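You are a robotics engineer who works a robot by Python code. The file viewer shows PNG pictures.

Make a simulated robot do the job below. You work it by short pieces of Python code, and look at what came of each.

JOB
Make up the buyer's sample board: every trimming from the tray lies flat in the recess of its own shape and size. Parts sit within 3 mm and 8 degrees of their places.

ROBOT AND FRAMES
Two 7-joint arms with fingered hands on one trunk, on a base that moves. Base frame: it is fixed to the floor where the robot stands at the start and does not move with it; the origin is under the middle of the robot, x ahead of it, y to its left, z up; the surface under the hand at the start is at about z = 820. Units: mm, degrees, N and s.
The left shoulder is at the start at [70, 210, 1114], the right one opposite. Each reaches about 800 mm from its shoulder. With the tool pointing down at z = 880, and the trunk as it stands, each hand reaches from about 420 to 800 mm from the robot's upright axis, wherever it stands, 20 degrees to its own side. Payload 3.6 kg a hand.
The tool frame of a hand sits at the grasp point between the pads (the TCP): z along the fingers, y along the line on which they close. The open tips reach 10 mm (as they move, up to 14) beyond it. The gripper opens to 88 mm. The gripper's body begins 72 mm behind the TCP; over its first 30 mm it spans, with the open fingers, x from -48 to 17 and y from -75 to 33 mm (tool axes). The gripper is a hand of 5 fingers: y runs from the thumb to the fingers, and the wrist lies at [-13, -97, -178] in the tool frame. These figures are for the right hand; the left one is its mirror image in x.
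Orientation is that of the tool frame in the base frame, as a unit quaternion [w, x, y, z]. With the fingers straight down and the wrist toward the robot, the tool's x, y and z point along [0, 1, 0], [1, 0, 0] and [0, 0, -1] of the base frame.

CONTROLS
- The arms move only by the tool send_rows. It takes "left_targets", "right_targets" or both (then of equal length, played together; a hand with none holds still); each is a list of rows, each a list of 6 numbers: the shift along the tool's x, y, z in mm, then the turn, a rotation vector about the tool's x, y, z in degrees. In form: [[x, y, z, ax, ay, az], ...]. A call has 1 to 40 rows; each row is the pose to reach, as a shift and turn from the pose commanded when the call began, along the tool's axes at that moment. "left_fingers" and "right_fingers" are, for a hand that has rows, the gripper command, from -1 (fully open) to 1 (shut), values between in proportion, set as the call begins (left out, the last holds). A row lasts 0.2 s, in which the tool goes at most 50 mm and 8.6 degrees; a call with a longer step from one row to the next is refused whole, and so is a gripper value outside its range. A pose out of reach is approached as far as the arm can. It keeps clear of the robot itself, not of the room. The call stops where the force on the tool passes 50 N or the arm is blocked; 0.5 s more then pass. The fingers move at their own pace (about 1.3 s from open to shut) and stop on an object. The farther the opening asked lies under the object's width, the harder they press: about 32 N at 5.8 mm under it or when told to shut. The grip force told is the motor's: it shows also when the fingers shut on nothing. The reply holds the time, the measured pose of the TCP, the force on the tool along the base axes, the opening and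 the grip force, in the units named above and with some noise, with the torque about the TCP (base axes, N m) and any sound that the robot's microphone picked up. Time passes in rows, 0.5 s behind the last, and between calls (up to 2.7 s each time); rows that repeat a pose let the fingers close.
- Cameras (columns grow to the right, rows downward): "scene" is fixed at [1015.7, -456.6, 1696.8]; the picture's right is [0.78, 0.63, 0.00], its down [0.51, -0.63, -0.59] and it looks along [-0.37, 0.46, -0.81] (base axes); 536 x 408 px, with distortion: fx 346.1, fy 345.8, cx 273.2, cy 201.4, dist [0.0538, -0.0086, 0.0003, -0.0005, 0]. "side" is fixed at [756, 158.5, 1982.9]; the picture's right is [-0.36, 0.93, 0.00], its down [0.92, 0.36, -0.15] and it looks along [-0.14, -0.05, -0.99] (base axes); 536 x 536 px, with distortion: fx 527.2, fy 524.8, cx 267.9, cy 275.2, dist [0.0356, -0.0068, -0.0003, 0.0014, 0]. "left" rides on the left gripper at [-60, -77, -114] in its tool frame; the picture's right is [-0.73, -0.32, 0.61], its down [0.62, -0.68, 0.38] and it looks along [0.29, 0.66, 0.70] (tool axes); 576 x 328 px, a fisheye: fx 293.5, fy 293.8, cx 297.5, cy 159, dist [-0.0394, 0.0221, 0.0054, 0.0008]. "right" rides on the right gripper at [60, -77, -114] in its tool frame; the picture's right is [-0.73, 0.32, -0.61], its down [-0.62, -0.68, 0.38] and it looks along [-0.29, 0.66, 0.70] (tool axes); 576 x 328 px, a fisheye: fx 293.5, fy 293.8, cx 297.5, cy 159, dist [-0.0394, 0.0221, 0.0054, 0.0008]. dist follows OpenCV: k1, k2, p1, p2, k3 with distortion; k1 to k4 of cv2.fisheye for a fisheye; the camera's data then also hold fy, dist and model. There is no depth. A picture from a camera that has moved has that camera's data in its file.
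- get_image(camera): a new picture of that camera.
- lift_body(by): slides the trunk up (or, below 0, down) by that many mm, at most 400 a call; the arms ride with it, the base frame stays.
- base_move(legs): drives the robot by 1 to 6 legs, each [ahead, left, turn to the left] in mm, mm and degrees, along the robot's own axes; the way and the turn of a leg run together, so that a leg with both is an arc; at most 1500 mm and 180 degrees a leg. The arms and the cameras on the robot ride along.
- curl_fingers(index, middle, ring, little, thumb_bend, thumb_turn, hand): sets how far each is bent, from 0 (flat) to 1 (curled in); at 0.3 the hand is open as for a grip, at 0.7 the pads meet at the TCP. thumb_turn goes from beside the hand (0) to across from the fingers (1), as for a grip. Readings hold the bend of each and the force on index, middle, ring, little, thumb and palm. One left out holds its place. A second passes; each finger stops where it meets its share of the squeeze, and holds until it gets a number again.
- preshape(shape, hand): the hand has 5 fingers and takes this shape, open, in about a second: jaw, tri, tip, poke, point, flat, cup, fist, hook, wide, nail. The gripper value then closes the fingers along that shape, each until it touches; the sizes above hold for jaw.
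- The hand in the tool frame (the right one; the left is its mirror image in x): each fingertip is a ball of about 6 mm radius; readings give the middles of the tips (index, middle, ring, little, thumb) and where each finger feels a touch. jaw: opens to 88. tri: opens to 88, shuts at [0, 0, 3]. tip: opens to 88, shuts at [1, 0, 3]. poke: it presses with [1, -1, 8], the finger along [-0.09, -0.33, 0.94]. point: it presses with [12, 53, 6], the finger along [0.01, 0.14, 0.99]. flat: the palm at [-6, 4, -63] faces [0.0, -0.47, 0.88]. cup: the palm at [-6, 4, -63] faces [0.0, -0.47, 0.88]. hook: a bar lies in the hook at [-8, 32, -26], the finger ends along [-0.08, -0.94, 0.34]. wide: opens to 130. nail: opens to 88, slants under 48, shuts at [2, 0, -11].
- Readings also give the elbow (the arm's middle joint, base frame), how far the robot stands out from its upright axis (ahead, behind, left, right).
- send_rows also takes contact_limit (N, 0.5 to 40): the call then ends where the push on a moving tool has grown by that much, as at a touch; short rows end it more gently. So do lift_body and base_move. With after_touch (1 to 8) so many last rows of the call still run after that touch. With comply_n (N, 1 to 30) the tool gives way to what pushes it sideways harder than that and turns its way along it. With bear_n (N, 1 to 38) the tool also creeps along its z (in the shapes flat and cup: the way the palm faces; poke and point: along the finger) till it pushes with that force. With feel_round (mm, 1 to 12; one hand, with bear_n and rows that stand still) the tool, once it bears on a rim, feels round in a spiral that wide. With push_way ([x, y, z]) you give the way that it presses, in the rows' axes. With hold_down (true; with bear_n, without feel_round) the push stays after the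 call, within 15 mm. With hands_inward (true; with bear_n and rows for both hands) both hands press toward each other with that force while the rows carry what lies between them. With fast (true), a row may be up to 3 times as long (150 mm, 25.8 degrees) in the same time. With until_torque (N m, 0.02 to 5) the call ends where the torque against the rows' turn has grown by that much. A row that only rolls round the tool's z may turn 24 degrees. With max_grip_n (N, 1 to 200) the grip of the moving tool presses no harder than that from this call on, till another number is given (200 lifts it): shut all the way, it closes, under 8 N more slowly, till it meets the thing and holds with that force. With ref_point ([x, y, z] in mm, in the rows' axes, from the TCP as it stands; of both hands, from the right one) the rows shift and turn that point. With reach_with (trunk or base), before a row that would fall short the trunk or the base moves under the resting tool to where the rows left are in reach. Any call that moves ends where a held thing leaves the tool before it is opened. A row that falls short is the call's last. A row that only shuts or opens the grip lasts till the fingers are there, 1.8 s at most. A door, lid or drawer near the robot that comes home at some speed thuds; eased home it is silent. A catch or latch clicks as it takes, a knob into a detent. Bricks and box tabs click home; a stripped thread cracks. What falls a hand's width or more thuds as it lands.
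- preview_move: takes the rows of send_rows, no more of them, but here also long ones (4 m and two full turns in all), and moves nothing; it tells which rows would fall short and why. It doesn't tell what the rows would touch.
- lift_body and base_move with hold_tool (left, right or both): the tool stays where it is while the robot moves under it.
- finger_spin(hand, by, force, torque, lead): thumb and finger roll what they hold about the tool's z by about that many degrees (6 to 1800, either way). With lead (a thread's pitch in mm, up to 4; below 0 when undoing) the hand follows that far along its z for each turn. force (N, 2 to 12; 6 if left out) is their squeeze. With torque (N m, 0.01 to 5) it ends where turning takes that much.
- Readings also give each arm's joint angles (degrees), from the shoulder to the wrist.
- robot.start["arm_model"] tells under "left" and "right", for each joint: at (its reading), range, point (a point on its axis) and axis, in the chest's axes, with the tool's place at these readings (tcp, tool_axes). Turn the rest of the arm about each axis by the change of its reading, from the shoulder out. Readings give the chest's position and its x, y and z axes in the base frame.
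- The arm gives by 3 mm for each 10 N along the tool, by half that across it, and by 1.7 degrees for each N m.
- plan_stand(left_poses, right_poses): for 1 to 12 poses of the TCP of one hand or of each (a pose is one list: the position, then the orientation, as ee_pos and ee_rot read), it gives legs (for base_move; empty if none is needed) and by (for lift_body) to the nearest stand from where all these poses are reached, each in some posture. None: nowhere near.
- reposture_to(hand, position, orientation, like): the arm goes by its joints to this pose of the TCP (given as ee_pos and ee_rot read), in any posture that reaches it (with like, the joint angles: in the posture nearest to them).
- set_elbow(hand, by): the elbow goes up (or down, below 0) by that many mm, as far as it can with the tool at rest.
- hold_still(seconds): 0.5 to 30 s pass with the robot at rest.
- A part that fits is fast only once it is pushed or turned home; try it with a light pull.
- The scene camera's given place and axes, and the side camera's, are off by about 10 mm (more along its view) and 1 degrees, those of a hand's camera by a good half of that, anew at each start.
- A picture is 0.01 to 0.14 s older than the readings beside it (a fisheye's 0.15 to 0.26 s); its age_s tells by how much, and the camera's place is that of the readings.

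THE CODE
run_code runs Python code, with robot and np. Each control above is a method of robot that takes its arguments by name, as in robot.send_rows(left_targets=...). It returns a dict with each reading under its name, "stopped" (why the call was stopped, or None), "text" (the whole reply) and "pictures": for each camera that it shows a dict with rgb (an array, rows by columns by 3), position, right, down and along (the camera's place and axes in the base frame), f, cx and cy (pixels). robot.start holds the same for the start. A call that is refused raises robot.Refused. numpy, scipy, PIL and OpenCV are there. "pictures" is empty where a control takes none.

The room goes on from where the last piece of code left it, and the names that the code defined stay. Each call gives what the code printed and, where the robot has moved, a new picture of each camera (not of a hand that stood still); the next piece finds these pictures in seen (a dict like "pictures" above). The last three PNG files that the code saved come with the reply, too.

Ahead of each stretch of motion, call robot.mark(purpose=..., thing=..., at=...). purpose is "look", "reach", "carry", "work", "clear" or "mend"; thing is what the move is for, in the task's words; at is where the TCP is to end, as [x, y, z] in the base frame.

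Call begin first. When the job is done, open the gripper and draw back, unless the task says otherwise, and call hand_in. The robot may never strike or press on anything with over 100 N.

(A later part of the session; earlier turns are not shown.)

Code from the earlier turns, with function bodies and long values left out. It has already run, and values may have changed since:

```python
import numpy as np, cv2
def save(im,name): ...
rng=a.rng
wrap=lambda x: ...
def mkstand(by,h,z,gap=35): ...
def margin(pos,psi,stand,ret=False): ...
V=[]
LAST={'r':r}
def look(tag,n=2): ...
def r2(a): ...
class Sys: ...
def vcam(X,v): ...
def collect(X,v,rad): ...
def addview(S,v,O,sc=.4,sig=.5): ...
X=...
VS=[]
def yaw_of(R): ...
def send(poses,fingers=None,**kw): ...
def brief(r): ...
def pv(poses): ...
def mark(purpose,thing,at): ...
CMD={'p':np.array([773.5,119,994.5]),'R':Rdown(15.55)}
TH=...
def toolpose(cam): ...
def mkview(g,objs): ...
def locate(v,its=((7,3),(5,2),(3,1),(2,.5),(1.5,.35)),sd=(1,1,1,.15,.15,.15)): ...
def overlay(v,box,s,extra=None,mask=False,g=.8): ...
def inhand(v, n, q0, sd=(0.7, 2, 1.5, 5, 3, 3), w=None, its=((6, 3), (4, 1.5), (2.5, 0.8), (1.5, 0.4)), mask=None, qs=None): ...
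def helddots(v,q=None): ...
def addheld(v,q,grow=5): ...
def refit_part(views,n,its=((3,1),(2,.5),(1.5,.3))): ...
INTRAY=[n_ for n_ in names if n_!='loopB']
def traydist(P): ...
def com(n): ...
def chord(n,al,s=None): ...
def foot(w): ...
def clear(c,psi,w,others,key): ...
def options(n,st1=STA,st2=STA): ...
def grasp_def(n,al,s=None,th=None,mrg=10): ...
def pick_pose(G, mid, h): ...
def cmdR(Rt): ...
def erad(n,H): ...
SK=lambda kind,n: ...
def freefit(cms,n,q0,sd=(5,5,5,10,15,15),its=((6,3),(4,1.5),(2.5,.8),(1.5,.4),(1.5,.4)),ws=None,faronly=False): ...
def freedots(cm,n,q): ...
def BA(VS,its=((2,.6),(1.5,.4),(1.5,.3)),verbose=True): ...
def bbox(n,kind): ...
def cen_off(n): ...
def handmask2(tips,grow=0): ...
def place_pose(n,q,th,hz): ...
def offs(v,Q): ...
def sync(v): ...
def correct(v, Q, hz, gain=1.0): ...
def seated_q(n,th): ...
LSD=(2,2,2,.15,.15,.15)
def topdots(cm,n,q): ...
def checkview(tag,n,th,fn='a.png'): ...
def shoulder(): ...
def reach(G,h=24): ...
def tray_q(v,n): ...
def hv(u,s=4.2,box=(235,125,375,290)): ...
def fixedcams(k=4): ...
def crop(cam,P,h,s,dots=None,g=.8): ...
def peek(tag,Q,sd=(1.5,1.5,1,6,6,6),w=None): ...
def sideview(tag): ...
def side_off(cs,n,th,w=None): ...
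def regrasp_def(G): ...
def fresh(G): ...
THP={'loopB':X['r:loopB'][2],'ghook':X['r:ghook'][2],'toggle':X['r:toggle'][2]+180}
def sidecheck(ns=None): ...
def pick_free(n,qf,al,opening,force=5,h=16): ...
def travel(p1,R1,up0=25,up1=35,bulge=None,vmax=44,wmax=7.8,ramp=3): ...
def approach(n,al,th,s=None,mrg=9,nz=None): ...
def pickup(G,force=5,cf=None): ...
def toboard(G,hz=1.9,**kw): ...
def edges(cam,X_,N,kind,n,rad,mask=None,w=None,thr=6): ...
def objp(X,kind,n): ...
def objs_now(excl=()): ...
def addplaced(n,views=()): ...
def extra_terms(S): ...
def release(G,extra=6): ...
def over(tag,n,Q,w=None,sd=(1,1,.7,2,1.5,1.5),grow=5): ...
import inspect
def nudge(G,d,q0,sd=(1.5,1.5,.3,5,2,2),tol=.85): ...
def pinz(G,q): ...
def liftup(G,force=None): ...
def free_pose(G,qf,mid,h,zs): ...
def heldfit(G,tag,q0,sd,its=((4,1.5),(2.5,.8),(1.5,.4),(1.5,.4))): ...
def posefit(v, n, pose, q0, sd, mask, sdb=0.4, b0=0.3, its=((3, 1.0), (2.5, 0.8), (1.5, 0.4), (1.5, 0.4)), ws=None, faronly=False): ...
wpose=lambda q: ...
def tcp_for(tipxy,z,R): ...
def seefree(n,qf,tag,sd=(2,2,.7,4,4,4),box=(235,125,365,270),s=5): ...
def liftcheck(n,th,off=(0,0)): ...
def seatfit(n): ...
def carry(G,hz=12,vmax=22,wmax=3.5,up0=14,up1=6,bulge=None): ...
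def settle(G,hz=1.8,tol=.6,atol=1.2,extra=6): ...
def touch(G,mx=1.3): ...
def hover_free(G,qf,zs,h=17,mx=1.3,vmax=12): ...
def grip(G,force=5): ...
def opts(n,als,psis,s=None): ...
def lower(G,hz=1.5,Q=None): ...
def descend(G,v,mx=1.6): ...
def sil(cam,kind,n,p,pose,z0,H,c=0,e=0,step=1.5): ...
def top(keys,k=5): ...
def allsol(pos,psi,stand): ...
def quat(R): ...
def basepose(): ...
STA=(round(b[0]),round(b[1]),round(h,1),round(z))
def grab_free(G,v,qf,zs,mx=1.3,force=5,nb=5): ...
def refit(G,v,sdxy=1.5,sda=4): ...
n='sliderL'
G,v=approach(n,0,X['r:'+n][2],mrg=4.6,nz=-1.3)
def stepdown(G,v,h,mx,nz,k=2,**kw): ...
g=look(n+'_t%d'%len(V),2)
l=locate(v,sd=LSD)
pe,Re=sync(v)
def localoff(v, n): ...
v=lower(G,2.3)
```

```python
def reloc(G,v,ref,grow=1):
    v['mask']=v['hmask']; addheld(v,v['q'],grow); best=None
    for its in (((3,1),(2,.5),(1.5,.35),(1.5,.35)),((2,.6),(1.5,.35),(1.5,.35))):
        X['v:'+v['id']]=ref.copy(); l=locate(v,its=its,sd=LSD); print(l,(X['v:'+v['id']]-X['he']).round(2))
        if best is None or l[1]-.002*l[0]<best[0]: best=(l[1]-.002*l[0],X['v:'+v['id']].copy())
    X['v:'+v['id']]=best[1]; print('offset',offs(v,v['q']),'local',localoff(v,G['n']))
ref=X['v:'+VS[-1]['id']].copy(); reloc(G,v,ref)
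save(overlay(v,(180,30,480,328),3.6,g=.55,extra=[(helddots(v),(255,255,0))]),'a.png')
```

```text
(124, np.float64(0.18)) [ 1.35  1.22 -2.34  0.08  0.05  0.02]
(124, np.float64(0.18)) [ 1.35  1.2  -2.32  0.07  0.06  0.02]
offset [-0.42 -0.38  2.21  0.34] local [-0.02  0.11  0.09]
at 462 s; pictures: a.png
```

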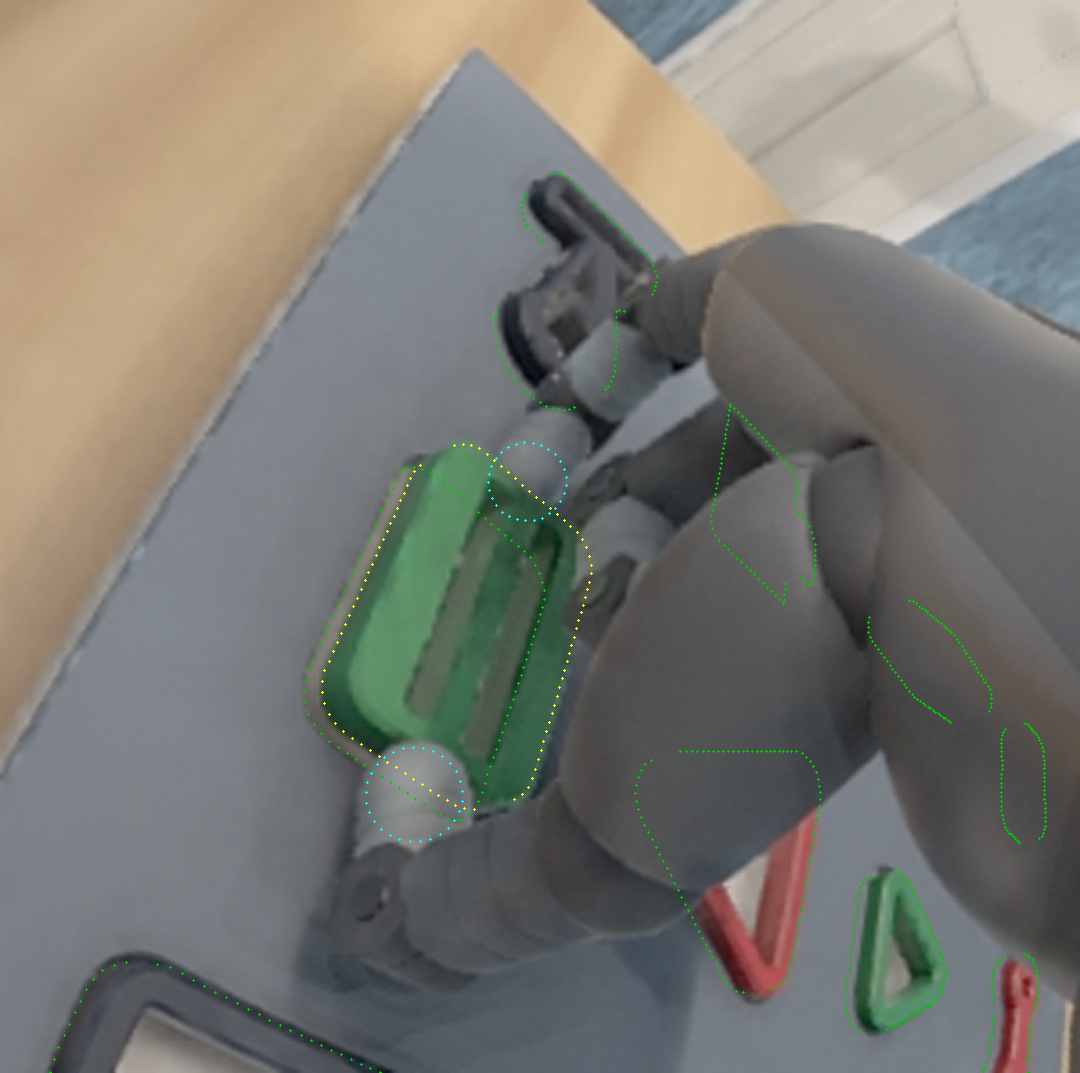

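```python
import inspect
sync(v); THP[n]=G['th']; v=release(G,1.2); seatfit(n)
```

```text
t 464.0 stop None pos [659.7, 448.5, 859.0] yaw 95.2 F [-0.1, 0.4, -0.7] w 48.1 g 0.0 ff [0.0, 0.0, 0.0, 0.0, 0.1, 0.0] tips [0.0, 30.3, -10.0] [0.1, -30.7, -10.7] q [  85.    8. -105.   57.  101.  -37.  -12.]
    right joints allow a turn about the tool's z of : [10.0, -30.0]
if seated: offset [-0.82 -0.58] turn 1.3 (61, np.float64(0.18)) loc (126, np.float64(0.38)) (on the rim it would seem shifted by [1.07 1.65] )
6-dof off [-0.01 -0.01 -0.68  1.84 -0.32  3.11] (np.float64(0.06), 110, np.float64(0.33)) | top edges only [-1.38 -0.37  0.42 -0.39 -3.06 -1.36] (np.float64(0.32), 62, np.float64(0.11))
at 464 s; pictures: scene, right, side, a.png
```

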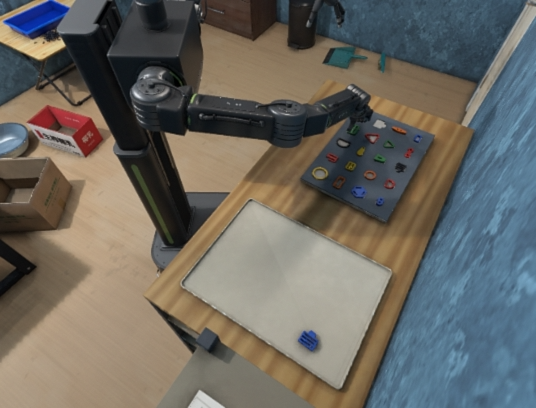

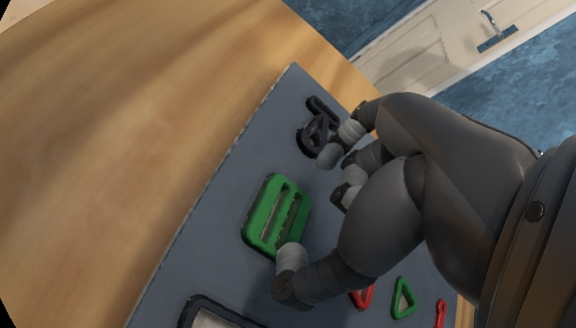

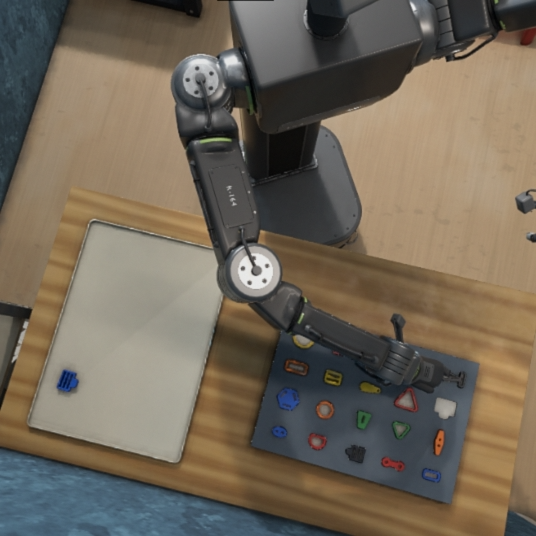

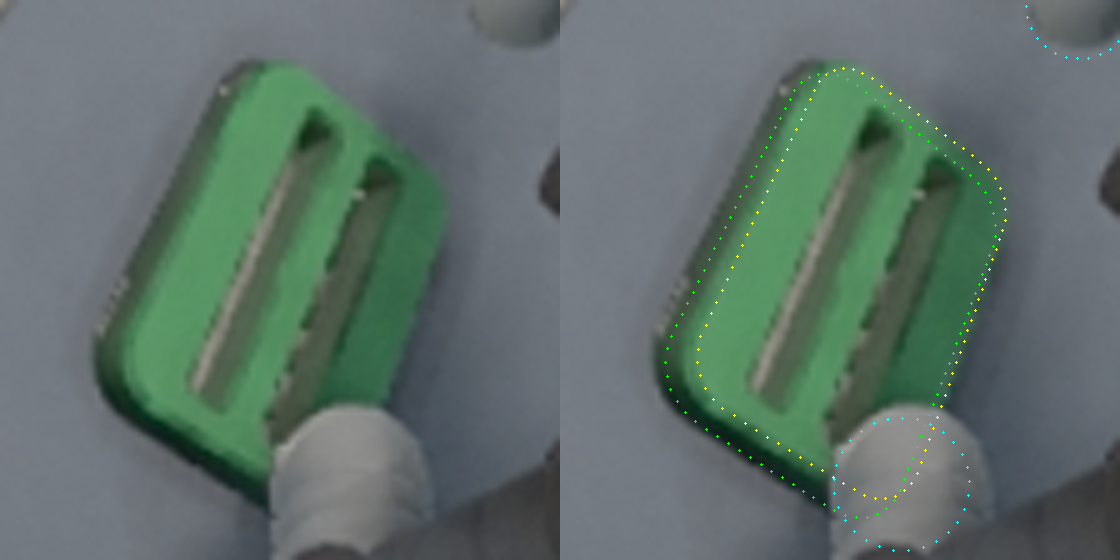

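```python
print(X['r:ladderB'], X['p:ladderB'], STA, INTRAY, basepose())
pp=[*X['p:ladderB'][:2],825]; pr=[*X['r:ladderB'][:2],836]
for al in (0,90,180,270):
    a=wrap(X['p:ladderB'][2]+al); b=wrap(X['r:ladderB'][2]+al)
    print(al,'pick',round(a),margin(pp,a,STA),'place',round(b),margin(pr,b,STA), grasp_def('ladderB',al,th=X['r:ladderB'][2])['w'])
```

```text
[718.17 533.13   5.58] [ 949.48 -223.91   92.78] (201, 17, np.float64(38.4), 1157) ['ladderB'] (array([200.45,  19.14]), np.float64(38.40211185952951), np.float64(1155.0))
0 pick 93 -99 place 6 -99 37.600000000000534
90 pick -177 -99 place 96 -99 40.60000000000058
180 pick -87 6.724608126668272 place -174 -99 37.600000000000534
270 pick 3 51.39262082814935 place -84 -99 40.60000000000058
at 464 s; pictures: none, as the robot has not moved
```

```python
for z in (1155,1210,1270,1330,1400):
    m,q,e=margin(pp,2.8,(201,17,38.4,z),True); print('pick z',z,round(m),None if q is None else q.round())
res=[]
for by in (650,700,750,800,850,900):
    for h in (20,38.4,55,70):
        for z in (1155,1250,1330,1400):
            st=mkstand(by,h,z); m=margin(pr,-84.4,st); res.append((round(m),st))
res.sort(key=lambda a:-a[0]); print(res[:25])
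print([a for a in res if a[1][2]==38.4][:10])
```

```text
pick z 1155 51 [ 62.  88. -91.  75.  71. -30.  40.]
pick z 1210 42 [  66.   82. -105.   68.   71.  -20.   45.]
pick z 1270 41 [ 50.  73. -95.  56.  75. -14.  42.]
pick z 1330 -90 [ 63.  38. 156.  36. -62. -26. -88.]
pick z 1400 -99 None
[(29, (77, 900, 38.4, 1330)), (27, (91, 800, 38.4, 1400)), (26, (78, 850, 55, 1250)), (24, (98, 750, 38.4, 1400)), (24, (84, 850, 38.4, 1330)), (23, (84, 850, 38.4, 1400)), (23, (86, 850, 70, 1155)), (23, (99, 900, 20, 1330)), (22, (85, 800, 55, 1330)), (22, (93, 800, 70, 1155)), (21, (79, 900, 70, 1155)), (20, (105, 700, 38.4, 1400)), (20, (120, 750, 20, 1400)), (20, (91, 800, 38.4, 1330)), (20, (71, 900, 55, 1155)), (20, (71, 900, 55, 1250)), (19, (100, 750, 70, 1250)), (19, (85, 800, 55, 1250)), (18, (113, 800, 20, 1400)), (18, (93, 800, 70, 1250)), (18, (106, 850, 20, 1330)), (18, (77, 900, 38.4, 1250)), (17, (112, 650, 38.4, 1400)), (17, (127, 700, 20, 1400)), (17, (98, 750, 38.4, 1330))]
[(29, (77, 900, 38.4, 1330)), (27, (91, 800, 38.4, 1400)), (24, (98, 750, 38.4, 1400)), (24, (84, 850, 38.4, 1330)), (23, (84, 850, 38.4, 1400)), (20, (105, 700, 38.4, 1400)), (20, (91, 800, 38.4, 1330)), (18, (77, 900, 38.4, 1250)), (17, (112, 650, 38.4, 1400)), (17, (98, 750, 38.4, 1330))]
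at 464 s; pictures: none, as the robot has not moved
```

```python
for h in (30,38.4,46):
  for by in (850,900,950,1000):
    for z in (1230,1270,1310):
        st=mkstand(by,h,z); m,q,e=margin(pr,-84.4,st,True); print(st,round(m),None if q is None else q.round(), 'hand after drive',(np.array(st[:2])+r2(h-38.4)@[749,-243]).round())
print(rng)
```

```text
(92, 850, 30, 1230) 10 [  91.   70. -136.   80.   67.  -71.  139.] hand after drive [797. 500.]
(92, 850, 30, 1270) 14 [  79.   66. -128.   74.   66.  -67.  140.] hand after drive [797. 500.]
(92, 850, 30, 1310) 18 [  68.   62. -121.   66.   66.  -63.  139.] hand after drive [797. 500.]
(85, 900, 30, 1230) 13 [  86.   74. -130.   75.   65.  -68.  131.] hand after drive [790. 550.]
(85, 900, 30, 1270) 17 [  72.   70. -120.   68.   65.  -64.  132.] hand after drive [790. 550.]
(85, 900, 30, 1310) 23 [  67.   63. -124.   59.   70.  -57.  133.] hand after drive [790. 550.]
(78, 950, 30, 1230) 17 [  77.   77. -119.   67.   65.  -64.  123.] hand after drive [783. 600.]
(78, 950, 30, 1270) 24 [  71.   70. -123.   59.   70.  -57.  124.] hand after drive [783. 600.]
(78, 950, 30, 1310) 28 [  59.   64. -115.   49.   72.  -53.  122.] hand after drive [783. 600.]
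(71, 1000, 30, 1230) 24 [  76.   76. -123.   56.   72.  -57.  114.] hand after drive [776. 650.]
(71, 1000, 30, 1270) 28 [  61.   70. -113.   47.   74.  -53.  112.] hand after drive [776. 650.]
(71, 1000, 30, 1310) 17 [  57.   60. -124.   32.   92.  -45.  107.] hand after drive [776. 650.]
(84, 850, 38.4, 1230) 9 [  81.   84. -123.   82.   62.  -72.  137.] hand after drive [833. 607.]
(84, 850, 38.4, 1270) 17 [  75.   78. -126.   76.   66.  -64.  140.] hand after drive [833. 607.]
(84, 850, 38.4, 1310) 21 [  60.   72. -115.   68.   66.  -60.  140.] hand after drive [833. 607.]
(77, 900, 38.4, 1230) 9 [  93.   85. -138.   76.   65.  -65.  131.] hand after drive [826. 657.]
(77, 900, 38.4, 1270) 20 [  59.   81. -109.   69.   65.  -61.  131.] hand after drive [826. 657.]
(77, 900, 38.4, 1310) 27 [  58.   73. -116.   60.   70.  -54.  132.] hand after drive [826. 657.]
(70, 950, 38.4, 1230) 20 [ 52.  87. -96.  67.  66. -61. 122.] hand after drive [819. 707.]
(70, 950, 38.4, 1270) 27 [  58.   81. -112.   60.   71.  -54.  123.] hand after drive [819. 707.]
(70, 950, 38.4, 1310) 31 [  53.   72. -116.   49.   79.  -47.  122.] hand after drive [819. 707.]
(63, 1000, 38.4, 1230) 27 [  56.   85. -106.   55.   74.  -54.  112.] hand after drive [812. 757.]
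(63, 1000, 38.4, 1270) 31 [  52.   78. -111.   46.   82.  -47.  111.] hand after drive [812. 757.]
(63, 1000, 38.4, 1310) 15 [  47.   67. -123.   30.  103.  -40.  104.] hand after drive [812. 757.]
(80, 850, 46, 1230) 12 [  88.   95. -131.   83.   62.  -69.  136.] hand after drive [855. 708.]
(80, 850, 46, 1270) -2 [  92.   85. -149.   77.   69.  -58.  141.] hand after drive [855. 708.]
(80, 850, 46, 1310) 27 [  54.   80. -115.   69.   69.  -54.  141.] hand after drive [855. 708.]
(73, 900, 46, 1230) 19 [  76.   96. -124.   76.   65.  -62.  129.] hand after drive [848. 758.]
(73, 900, 46, 1270) -6 [  91.   86. -153.   69.   73.  -51.  133.] hand after drive [848. 758.]
(73, 900, 46, 1310) 33 [  47.   80. -113.   61.   75.  -48.  133.] hand after drive [848. 758.]
(66, 950, 46, 1230) 20 [  75.   95. -127.   67.   71.  -55.  121.] hand after drive [841. 808.]
(66, 950, 46, 1270) 13 [  68.   86. -134.   59.   82.  -45.  123.] hand after drive [841. 808.]
(66, 950, 46, 1310) 23 [  48.   77. -124.   48.   92.  -39.  121.] hand after drive [841. 808.]
(59, 1000, 46, 1230) -12 [ 133.  108. -159.   53.   54.  -62.  102.] hand after drive [834. 858.]
(59, 1000, 46, 1270) 15 [  52.   81. -132.   43.  104.  -37.  106.] hand after drive [834. 858.]
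(59, 1000, 46, 1310) -90 [  42.   55.  157.   26. -143.  -33.   68.] hand after drive [834. 858.]
[[ -66.  170.]
 [ -23.  147.]
 [-147.  147.]
 [   2.  144.]
 [-164.  164.]
 [ -81.   81.]
 [-172.  172.]]
at 464 s; pictures: none, as the robot has not moved
```

```python
n='ladderB'
G,v=approach(n,270,X['r:ladderB'][2],s=(-3,0),mrg=6.5)
print(G['w'],G['open'],G['cc'])
save(G['im'],'a.png')
```

```text
w 40.6 psi 3 -> -84 tray [] board []
t 469.2 stop None pos [955.3, -221.7, 845.0] yaw 3.2 F [-0.8, -0.3, 0.3] w 48.8 g 0.0 ff [0.0, 0.1, 0.0, 0.0, 0.1, 0.1] tips [-0.3, 28.6, -9.8] [0.4, -30.1, -11.9] q [  90.   88. -117.   76.   72.  -31.   39.]
    right joints allow a turn about the tool's z of : [100.0, 0.0]
loc (74, np.float64(0.2)) [ 0.29  0.55  0.35  0.02  0.01 -0.  ] hand off by [ 4.46  4.02 -1.05]
H [9.37 0.84] w 40.6
40.60000000000058 47.10000000000058 [-3. -0.]
at 469 s; pictures: scene, right, side, a.png
```

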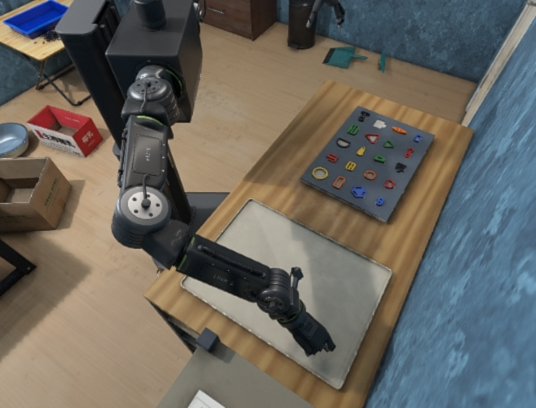

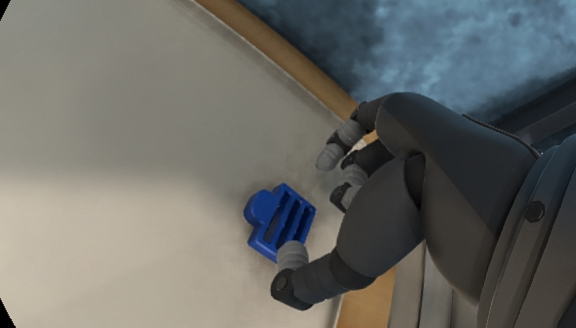

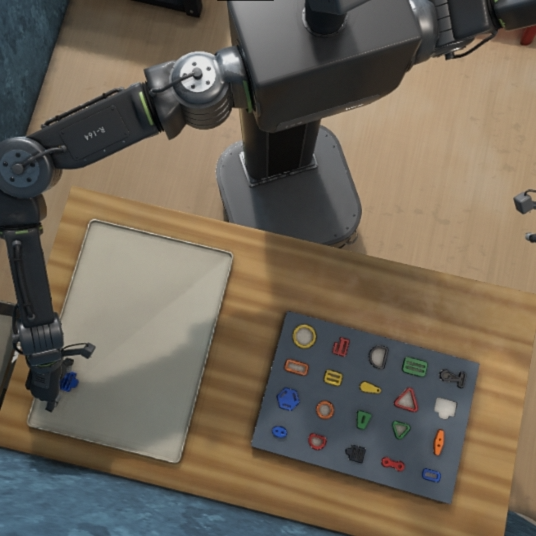

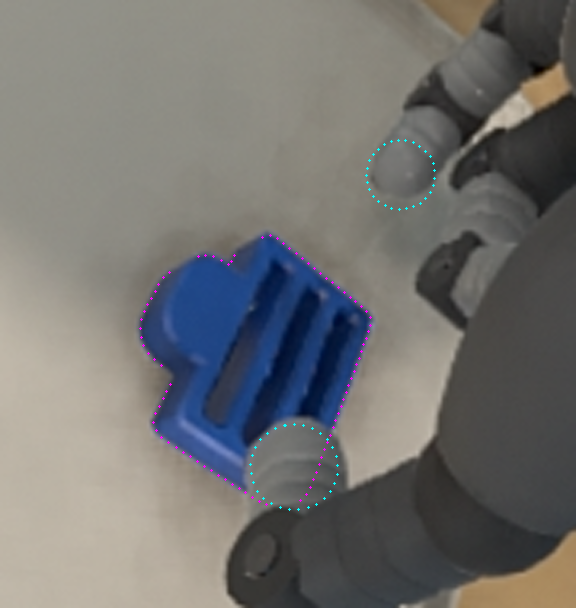

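```python
v=touch(G,0.9)
```

```text
t 471.7 stop None pos [949.8, -226.1, 821.1] yaw 2.8 F [0.5, -0.4, 2.9] w 47.0 g 0.0 ff [0.0, 0.1, 0.0, 0.0, 2.6, 0.0] tips [-0.1, 28.5, -10.5] [0.4, -30.1, -11.9] q [  87.   87. -119.   74.   71.  -27.   42.]
    left_mean force : [0.07, -0.05, -0.01]
    right_mean force : [0.25, -0.31, 1.77]
    right_touch : [None, None, None, None, [-3.1, -26.4, -4.2]]
    right joints allow a turn about the tool's z of : [100.0, 0.0]
loc (38, np.float64(0.2)) hand off by (ahead,left,z) [-0.43  1.27 -5.2 ] yaw 0.0
at 472 s; pictures: scene, right, side, a.png
```

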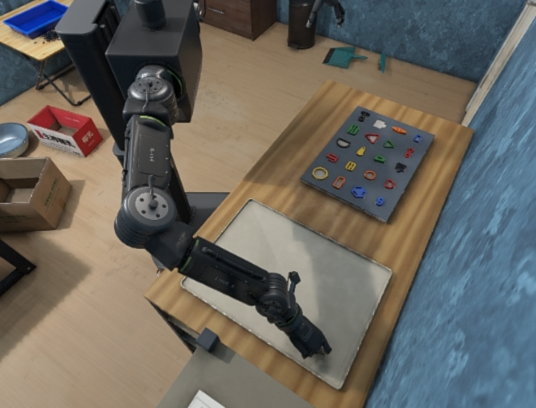

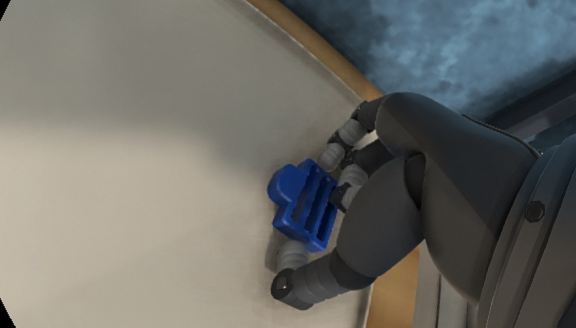

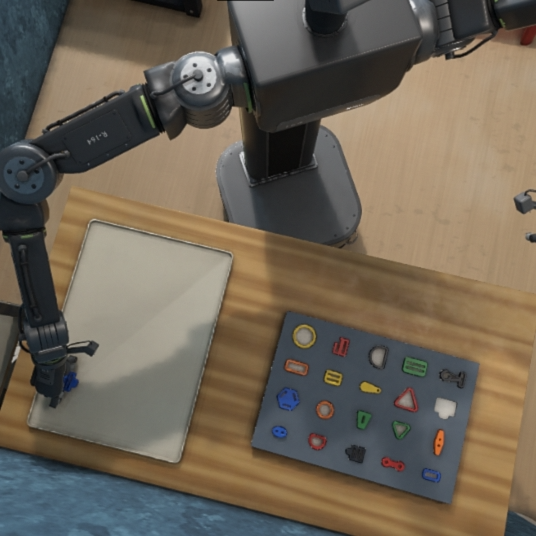

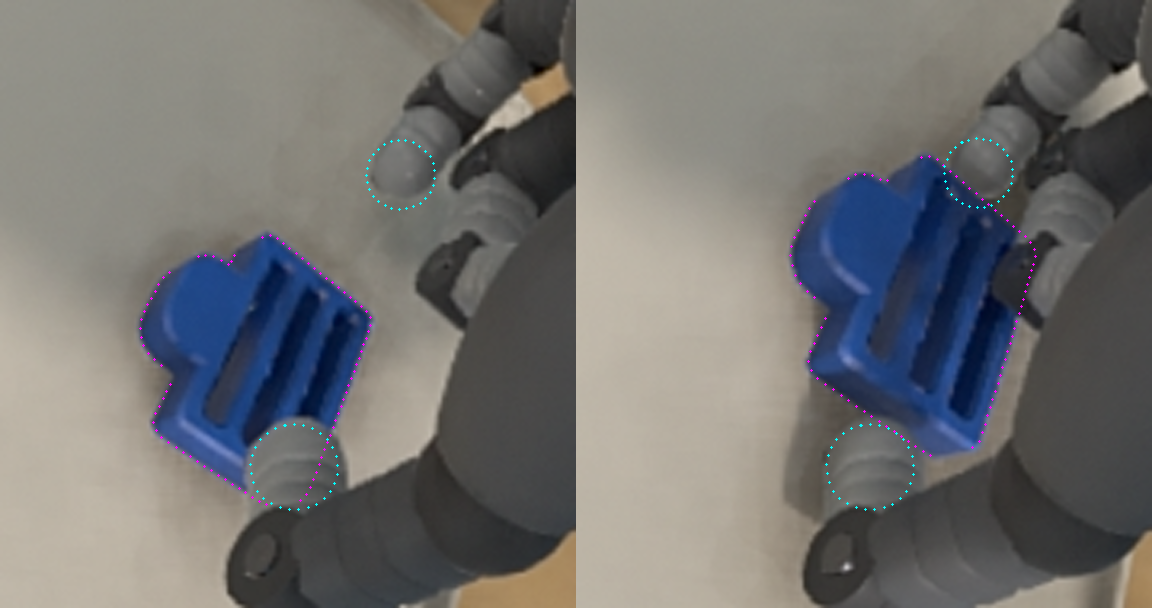

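```python
ok=pickup(G,5); print(ok)
```

```text
t 473.4 stop None pos [949.2, -225.4, 818.5] yaw 2.6 F [0.6, -0.2, 2.1] w 38.0 g 5.2 ff [6.9, 0.0, 0.0, 0.1, 4.6, 0.0] tips [0.8, 24.0, -10.8] [0.6, -25.5, -12.3] q [  87.   87. -119.   74.   71.  -27.   43.]
    left_mean force : [0.14, 0.21, -0.11]
    right_mean force : [0.27, -0.36, 1.95]
    right_touch : [[1.5, 21.5, -8.8], None, None, None, [0.6, -20.1, -12.8]]
    right joints allow a turn about the tool's z of : [100.0, 0.0]
part width 40.6
before [ 0.62  3.21 10.9  89.97  0.    0.  ] 
held   [ 0.52  2.89 10.86 90.77 -0.4  -0.06] (49, np.float64(0.11)) H [9.4  0.84]
t 474.6 stop None pos [949.1, -226.3, 839.8] yaw 2.8 F [-0.4, 1.0, 0.0] w 36.8 g 5.5 ff [4.3, 0.0, 0.0, 0.1, 4.4, 0.1] tips [0.9, 24.0, -10.0] [1.1, -24.6, -11.0] q [  89.   89. -116.   77.   71.  -31.   40.]
    right_touch : [[0.8, 20.7, -10.6], None, None, None, [0.9, -21.2, -11.0]]
    right joints allow a turn about the tool's z of : [100.0, 0.0]
lifted [-0.2   2.92 10.68 90.15 -2.17  0.73] (47, np.float64(0.14))
True
at 475 s; pictures: scene, right, side, a.png
```

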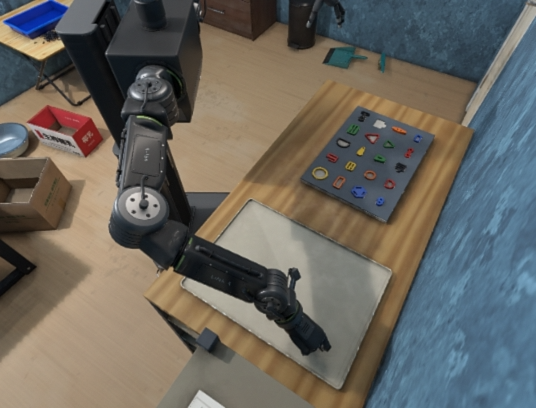

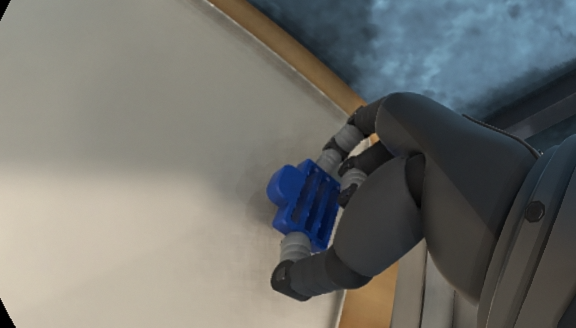

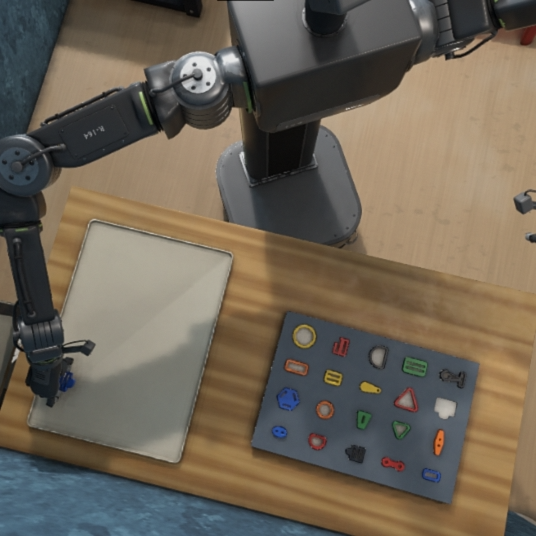

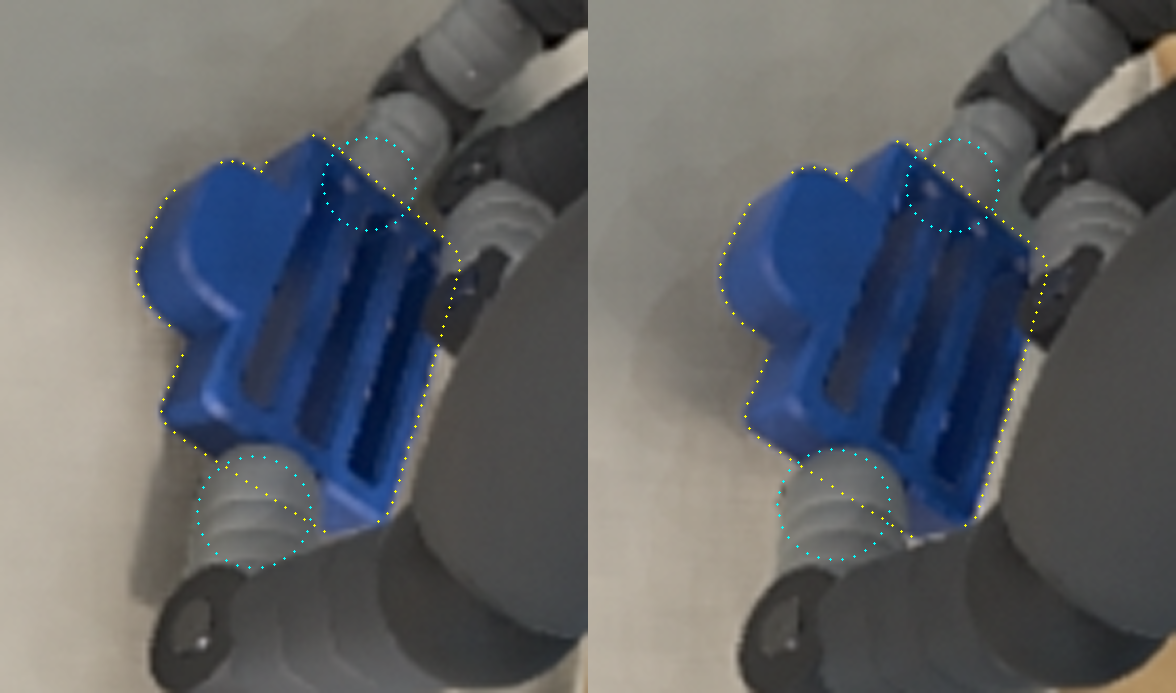

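```python
b,h,z=basepose(); print(b,h,z)
p=np.array(LAST['r']['right_ee_pos']) if 'right_ee_pos' in LAST['r'] else CMD['p']
mark('carry',TH[n],p+[0,0,120]); r=robot.lift_body(by=120); LAST['r']=r; brief(r)
print(r['stopped'], basepose())
if not r['stopped'] and r['right_grip_width']>34:
    b,h,z=basepose(); tgt=np.array([68.,915.]); d=r2(h).T@(tgt-b)
    mark('carry',TH[n],p+[*(tgt-b),120]); r=robot.base_move(legs=[[float(d[0]),float(d[1]),0]]); LAST['r']=r; brief(r); print(basepose())
```

```text
[201.45  16.94] 38.40211185952951 1159.3
t 476.7 stop None pos [950.2, -225.8, 958.9] yaw 2.8 F [0.8, 1.1, 0.0] w 36.8 g 5.0 ff [4.4, 0.0, 0.0, 0.0, 4.4, 0.0] tips [0.9, 24.0, -10.0] [1.1, -24.6, -11.0] q [  88.   89. -115.   77.   71.  -31.   40.]
    right_touch : [[1.3, 20.1, -10.0], None, None, None, [1.8, -20.8, -11.1]]
None (array([202.45,  15.44]), np.float64(38.40211185952951), np.float64(1276.9))
t 482.0 stop None pos [812.5, 676.6, 960.1] yaw 3.0 F [0.2, 0.4, 0.5] w 36.6 g 5.5 ff [4.0, 0.1, 0.0, 0.1, 4.0, 0.0] tips [0.9, 24.0, -10.0] [1.3, -26.7, -11.8] q [  88.   89. -115.   77.   71.  -31.   40.]
    right_touch : [[1.2, 19.8, -9.9], None, None, None, [1.2, -20.1, -11.0]]
(array([ 63.05, 917.53]), np.float64(38.475483142645786), np.float64(1276.9))
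at 482 s; pictures: scene, right, left, side
```

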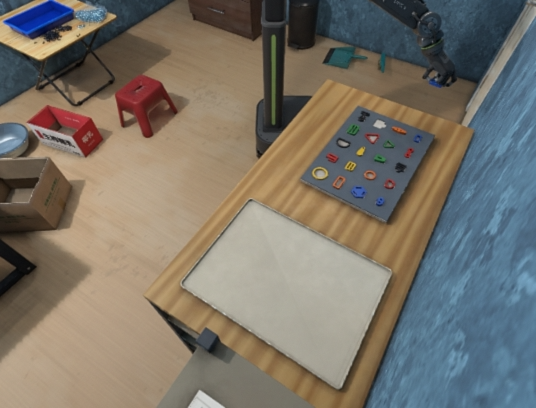

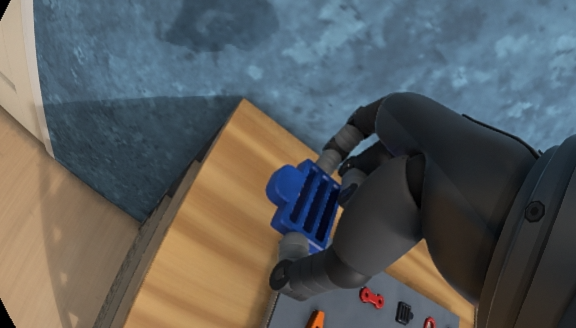

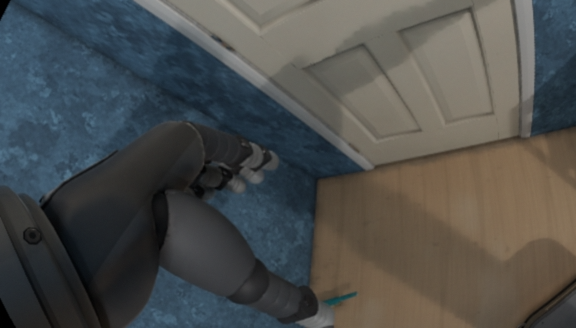

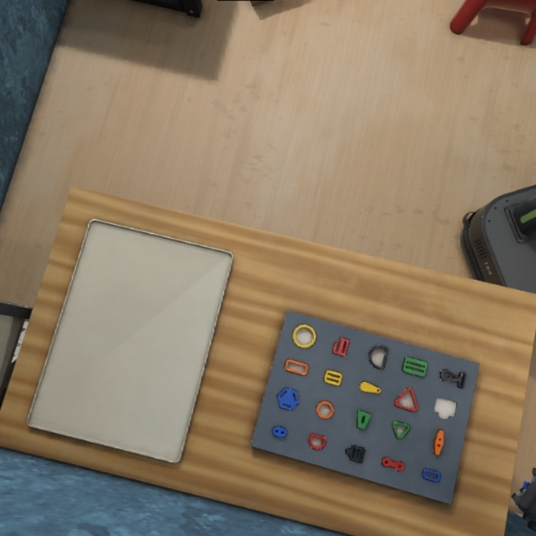

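```python
b,h,z=basepose(); STA=(round(b[0]),round(b[1]),round(h,1),round(z)); print(STA)
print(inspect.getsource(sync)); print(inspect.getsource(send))
g=look(n+'_d%d'%len(V),3); v=mkview(g,objs_now()); v['held']=n; addheld(v,G['Q']); 
print([ (o if isinstance(o,str) else o) for o in v['objs']] if 'objs' in v else v.keys())
l=locate(v,sd=(3,3,3,.3,.3,.3)); print(l,X['v:'+v['id']]-X['he'])
q=inhand(v,n,G['Q'],sd=(1,1,.4,4,3,3),mask=v['hmask'],its=((3,1.),(2.5,.8),(1.5,.4),(1.5,.4))); print('held',q[0],q[2:],G['Q'])
pe,Re=toolpose(vcam(X,v)); print(pe,yaw_of(Re),CMD['p'])
save(overlay(v,(200,110,480,328),3.5),'a.png')
```

```text
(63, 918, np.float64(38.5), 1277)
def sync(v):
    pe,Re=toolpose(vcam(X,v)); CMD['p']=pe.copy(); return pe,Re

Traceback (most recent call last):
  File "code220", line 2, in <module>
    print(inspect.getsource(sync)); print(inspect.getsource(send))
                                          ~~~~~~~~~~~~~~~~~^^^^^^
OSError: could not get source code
at 482 s; pictures: none, as the robot has not moved
```

```python
g=look(n+'_d%d'%len(V),3); v=mkview(g,objs_now()); v['held']=n; addheld(v,G['Q']); 
l=locate(v,sd=(3,3,3,.3,.3,.3)); print(l,X['v:'+v['id']]-X['he'])
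q=inhand(v,n,G['Q'],sd=(1,1,.4,4,3,3),mask=v['hmask'],its=((3,1.),(2.5,.8),(1.5,.4),(1.5,.4))); print('held',q[0],q[2:],G['Q'])
pe,Re=toolpose(vcam(X,v)); print(pe,yaw_of(Re),CMD['p'],yaw_of(CMD['R']), Re.round(3))
save(overlay(v,(200,110,480,328),3.5),'a.png')
```

```text
(90, np.float64(0.16)) [ 0.58 -0.16 -0.8   0.01  0.04  0.01]
held [-0.53  3.29 10.57 89.11 -2.27  0.1 ] (49, np.float64(0.13)) [-0.2   2.92 10.68 90.15 -2.17  0.73]
[810.7  674.74 960.5 ] 2.8987427457918513 [ 948.4  -228.23  839.49] 2.1898537822033597 [[-0.05  1.    0.  ]
 [ 1.    0.05 -0.  ]
 [-0.    0.   -1.  ]]
at 482 s; pictures: a.png
```

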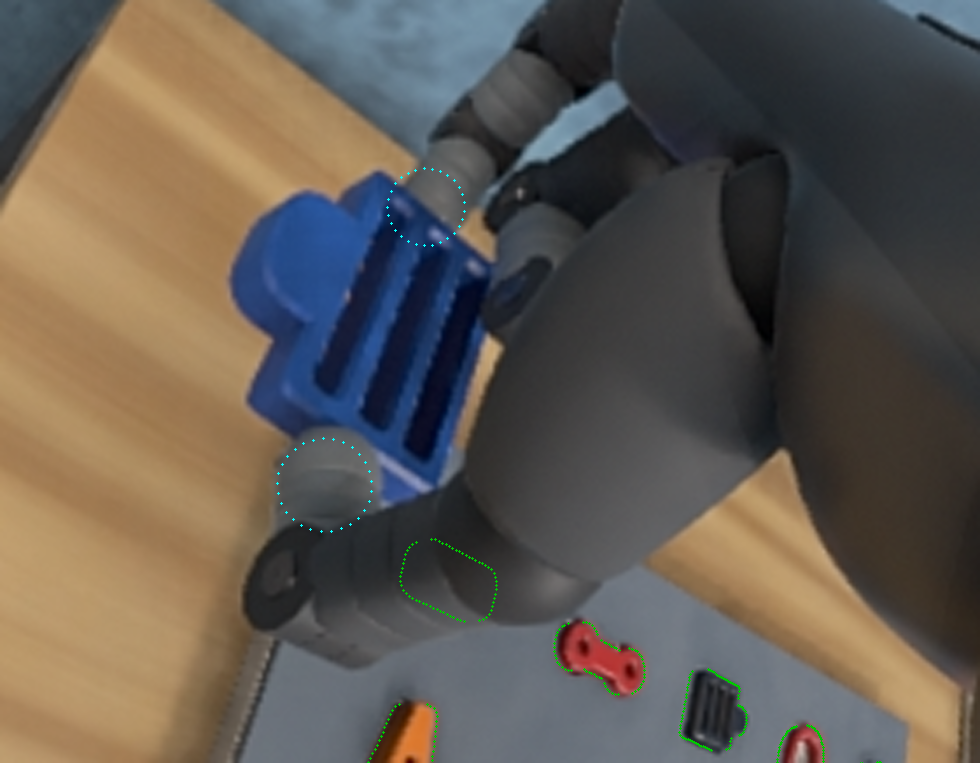

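```python
CMD['p'],CMD['R']=pe.copy(),Re.copy()
G['Q']=np.array([-0.35,3.1,10.65,89.7,-2.2,0.4]); G['Qk']=G['Q'].copy()
pt,Rt=place_pose(n,G['Q'],G['th'],12); print(pt,yaw_of(Rt))
ps=travel(pt,Rt,up0=-15,up1=25,vmax=22,wmax=3.5,ramp=5,bulge=0)
print(None if ps is None else (len(ps),pv(ps)))
if ps is not None:
    for p_,R_ in ps[::3]:
        m,q_,e=margin(p_,yaw_of(R_),STA,True); print(p_.round(),round(yaw_of(R_)),round(m),None if q_ is None else q_.round())
```

```text
[715.22 532.55 844.14] -84.11599248771371
(31, 'every row is in reach')
[810. 674. 960.] 2 11 [ 109.   89. -136.   77.   72.  -31.   40.]
[804. 665. 952.] -3 -13 [ 132.   90. -160.   78.   65.  -33.   50.]
[793. 648. 940.] -13 -8 [ 126.   92. -155.   80.   55.  -38.   67.]
[781. 630. 926.] -24 -17 [ 133.   93. -164.   81.   50.  -43.   80.]
[769. 613. 913.] -34 -90 [103.  33. 139.  81. -46. -14. -91.]
[758. 596. 900.] -44 -20 [ 123.   86. -167.   80.   51.  -47.  106.]
[746. 579. 886.] -55 2 [ 100.   86. -145.   78.   54.  -51.  113.]
[735. 562. 873.] -65 20 [  80.   85. -127.   74.   58.  -54.  119.]
[724. 545. 858.] -75 25 [  68.   82. -117.   69.   63.  -56.  124.]
[716. 534. 847.] -83 23 [  61.   80. -112.   64.   67.  -58.  126.]
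[715. 533. 844.] -84 23 [  60.   80. -111.   63.   68.  -58.  127.]
at 482 s; pictures: scene, side
```

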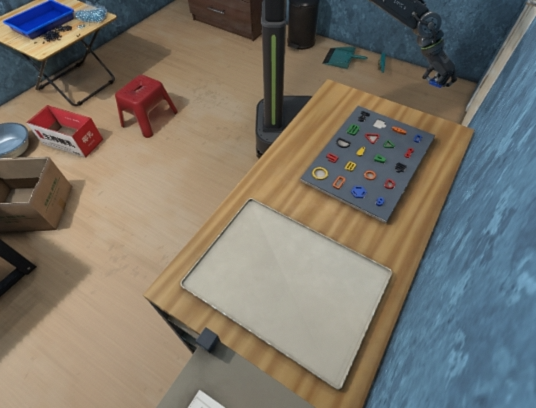

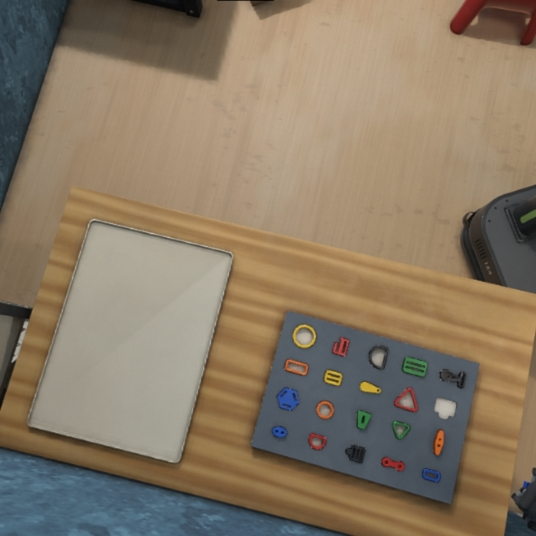

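```python
v=carry(G,12,22,3.5,-15,25,0)
if v is not None: save(hv(v,4),'a.png')
```

```text
t 488.2 stop None pos [716.3, 533.3, 843.9] yaw -84.3 F [0.0, -0.8, -0.6] w 36.7 g 4.4 ff [4.3, 0.0, 0.0, 0.1, 4.4, 0.1] tips [0.9, 24.0, -10.0] [0.0, -25.2, -10.8] q [  67.   79. -120.   64.   70.  -57.  128.]
    right_touch : [[0.6, 19.2, -9.3], None, None, None, [0.0, -20.7, -10.3]]
    right joints allow a turn about the tool's z of : [40.0, -70.0]
rows 31 took 5.7
loc (355, np.float64(0.54)) inhand [-0.33  2.78 10.65 90.56 -3.02  0.44] (47, np.float64(0.21)) offset (x,y,height,turn) [ 2.25 -0.02 11.16  1.04]
  refit (array([-0.32,  2.76, 10.63, 90.67, -2.37,  0.55]), np.float64(-0.04), 47, np.float64(0.23)) offset [ 2.13 -0.11 11.11  1.17]
at 488 s; pictures: scene, right, side, a.png
```

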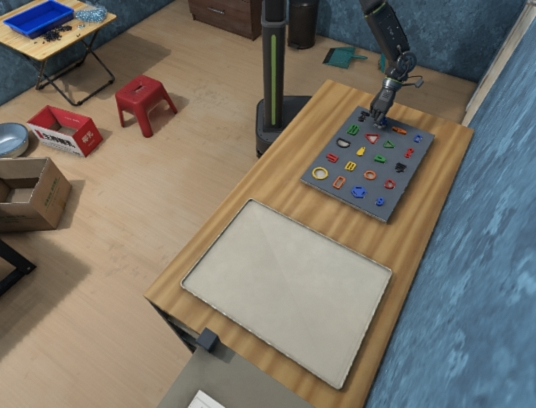

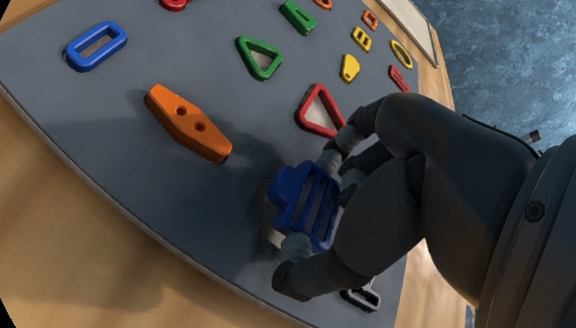

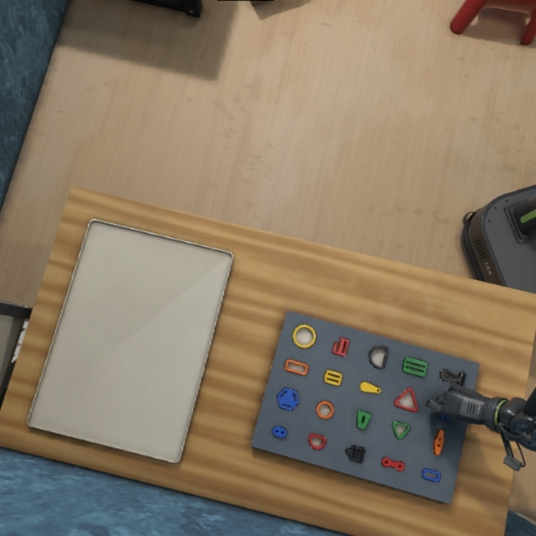

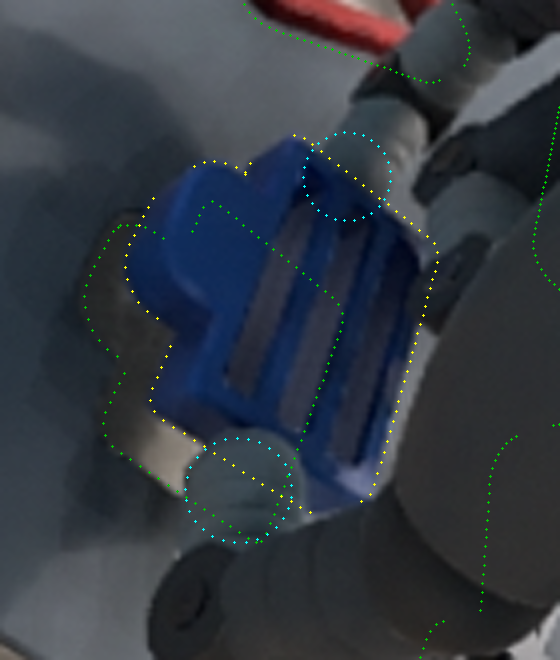

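```python
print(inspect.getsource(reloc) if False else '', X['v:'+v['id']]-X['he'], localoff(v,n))
save(overlay(v,(40,0,440,320),3.2,g=.6),'a.png')
```

```text
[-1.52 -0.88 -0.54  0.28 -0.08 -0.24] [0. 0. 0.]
at 488 s; pictures: a.png
```

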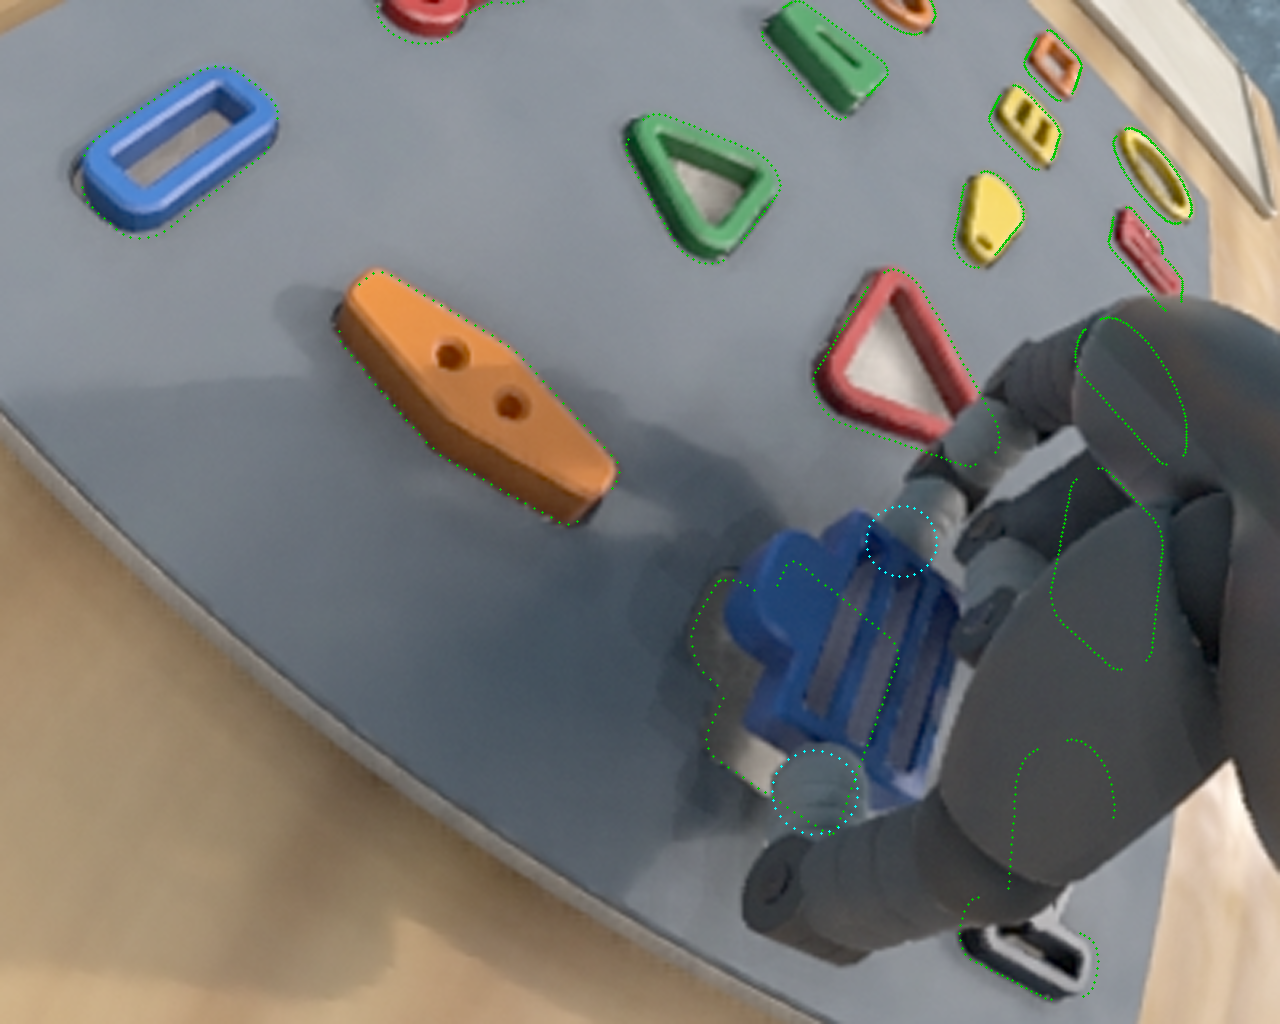

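```python
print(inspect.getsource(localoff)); 
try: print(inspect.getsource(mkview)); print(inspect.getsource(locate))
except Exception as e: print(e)
ref=X['v:'+v['id']].copy()
reloc(G,v,ref)
a=overlay(v,(245,150,325,270),8,g=.5); 
print(v.keys())
save(a,'a.png')
```

```text
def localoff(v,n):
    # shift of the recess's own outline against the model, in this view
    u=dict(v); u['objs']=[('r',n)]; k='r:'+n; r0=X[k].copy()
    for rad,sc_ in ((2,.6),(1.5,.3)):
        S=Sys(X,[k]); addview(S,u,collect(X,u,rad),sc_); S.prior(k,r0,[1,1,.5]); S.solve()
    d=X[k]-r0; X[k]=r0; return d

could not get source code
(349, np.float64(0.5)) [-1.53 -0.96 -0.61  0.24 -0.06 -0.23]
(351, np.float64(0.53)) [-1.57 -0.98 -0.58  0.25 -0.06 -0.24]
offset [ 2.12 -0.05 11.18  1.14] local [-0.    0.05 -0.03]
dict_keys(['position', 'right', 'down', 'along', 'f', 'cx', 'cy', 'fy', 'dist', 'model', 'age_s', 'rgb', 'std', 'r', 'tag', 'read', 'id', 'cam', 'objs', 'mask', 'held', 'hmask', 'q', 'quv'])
at 488 s; pictures: a.png
```

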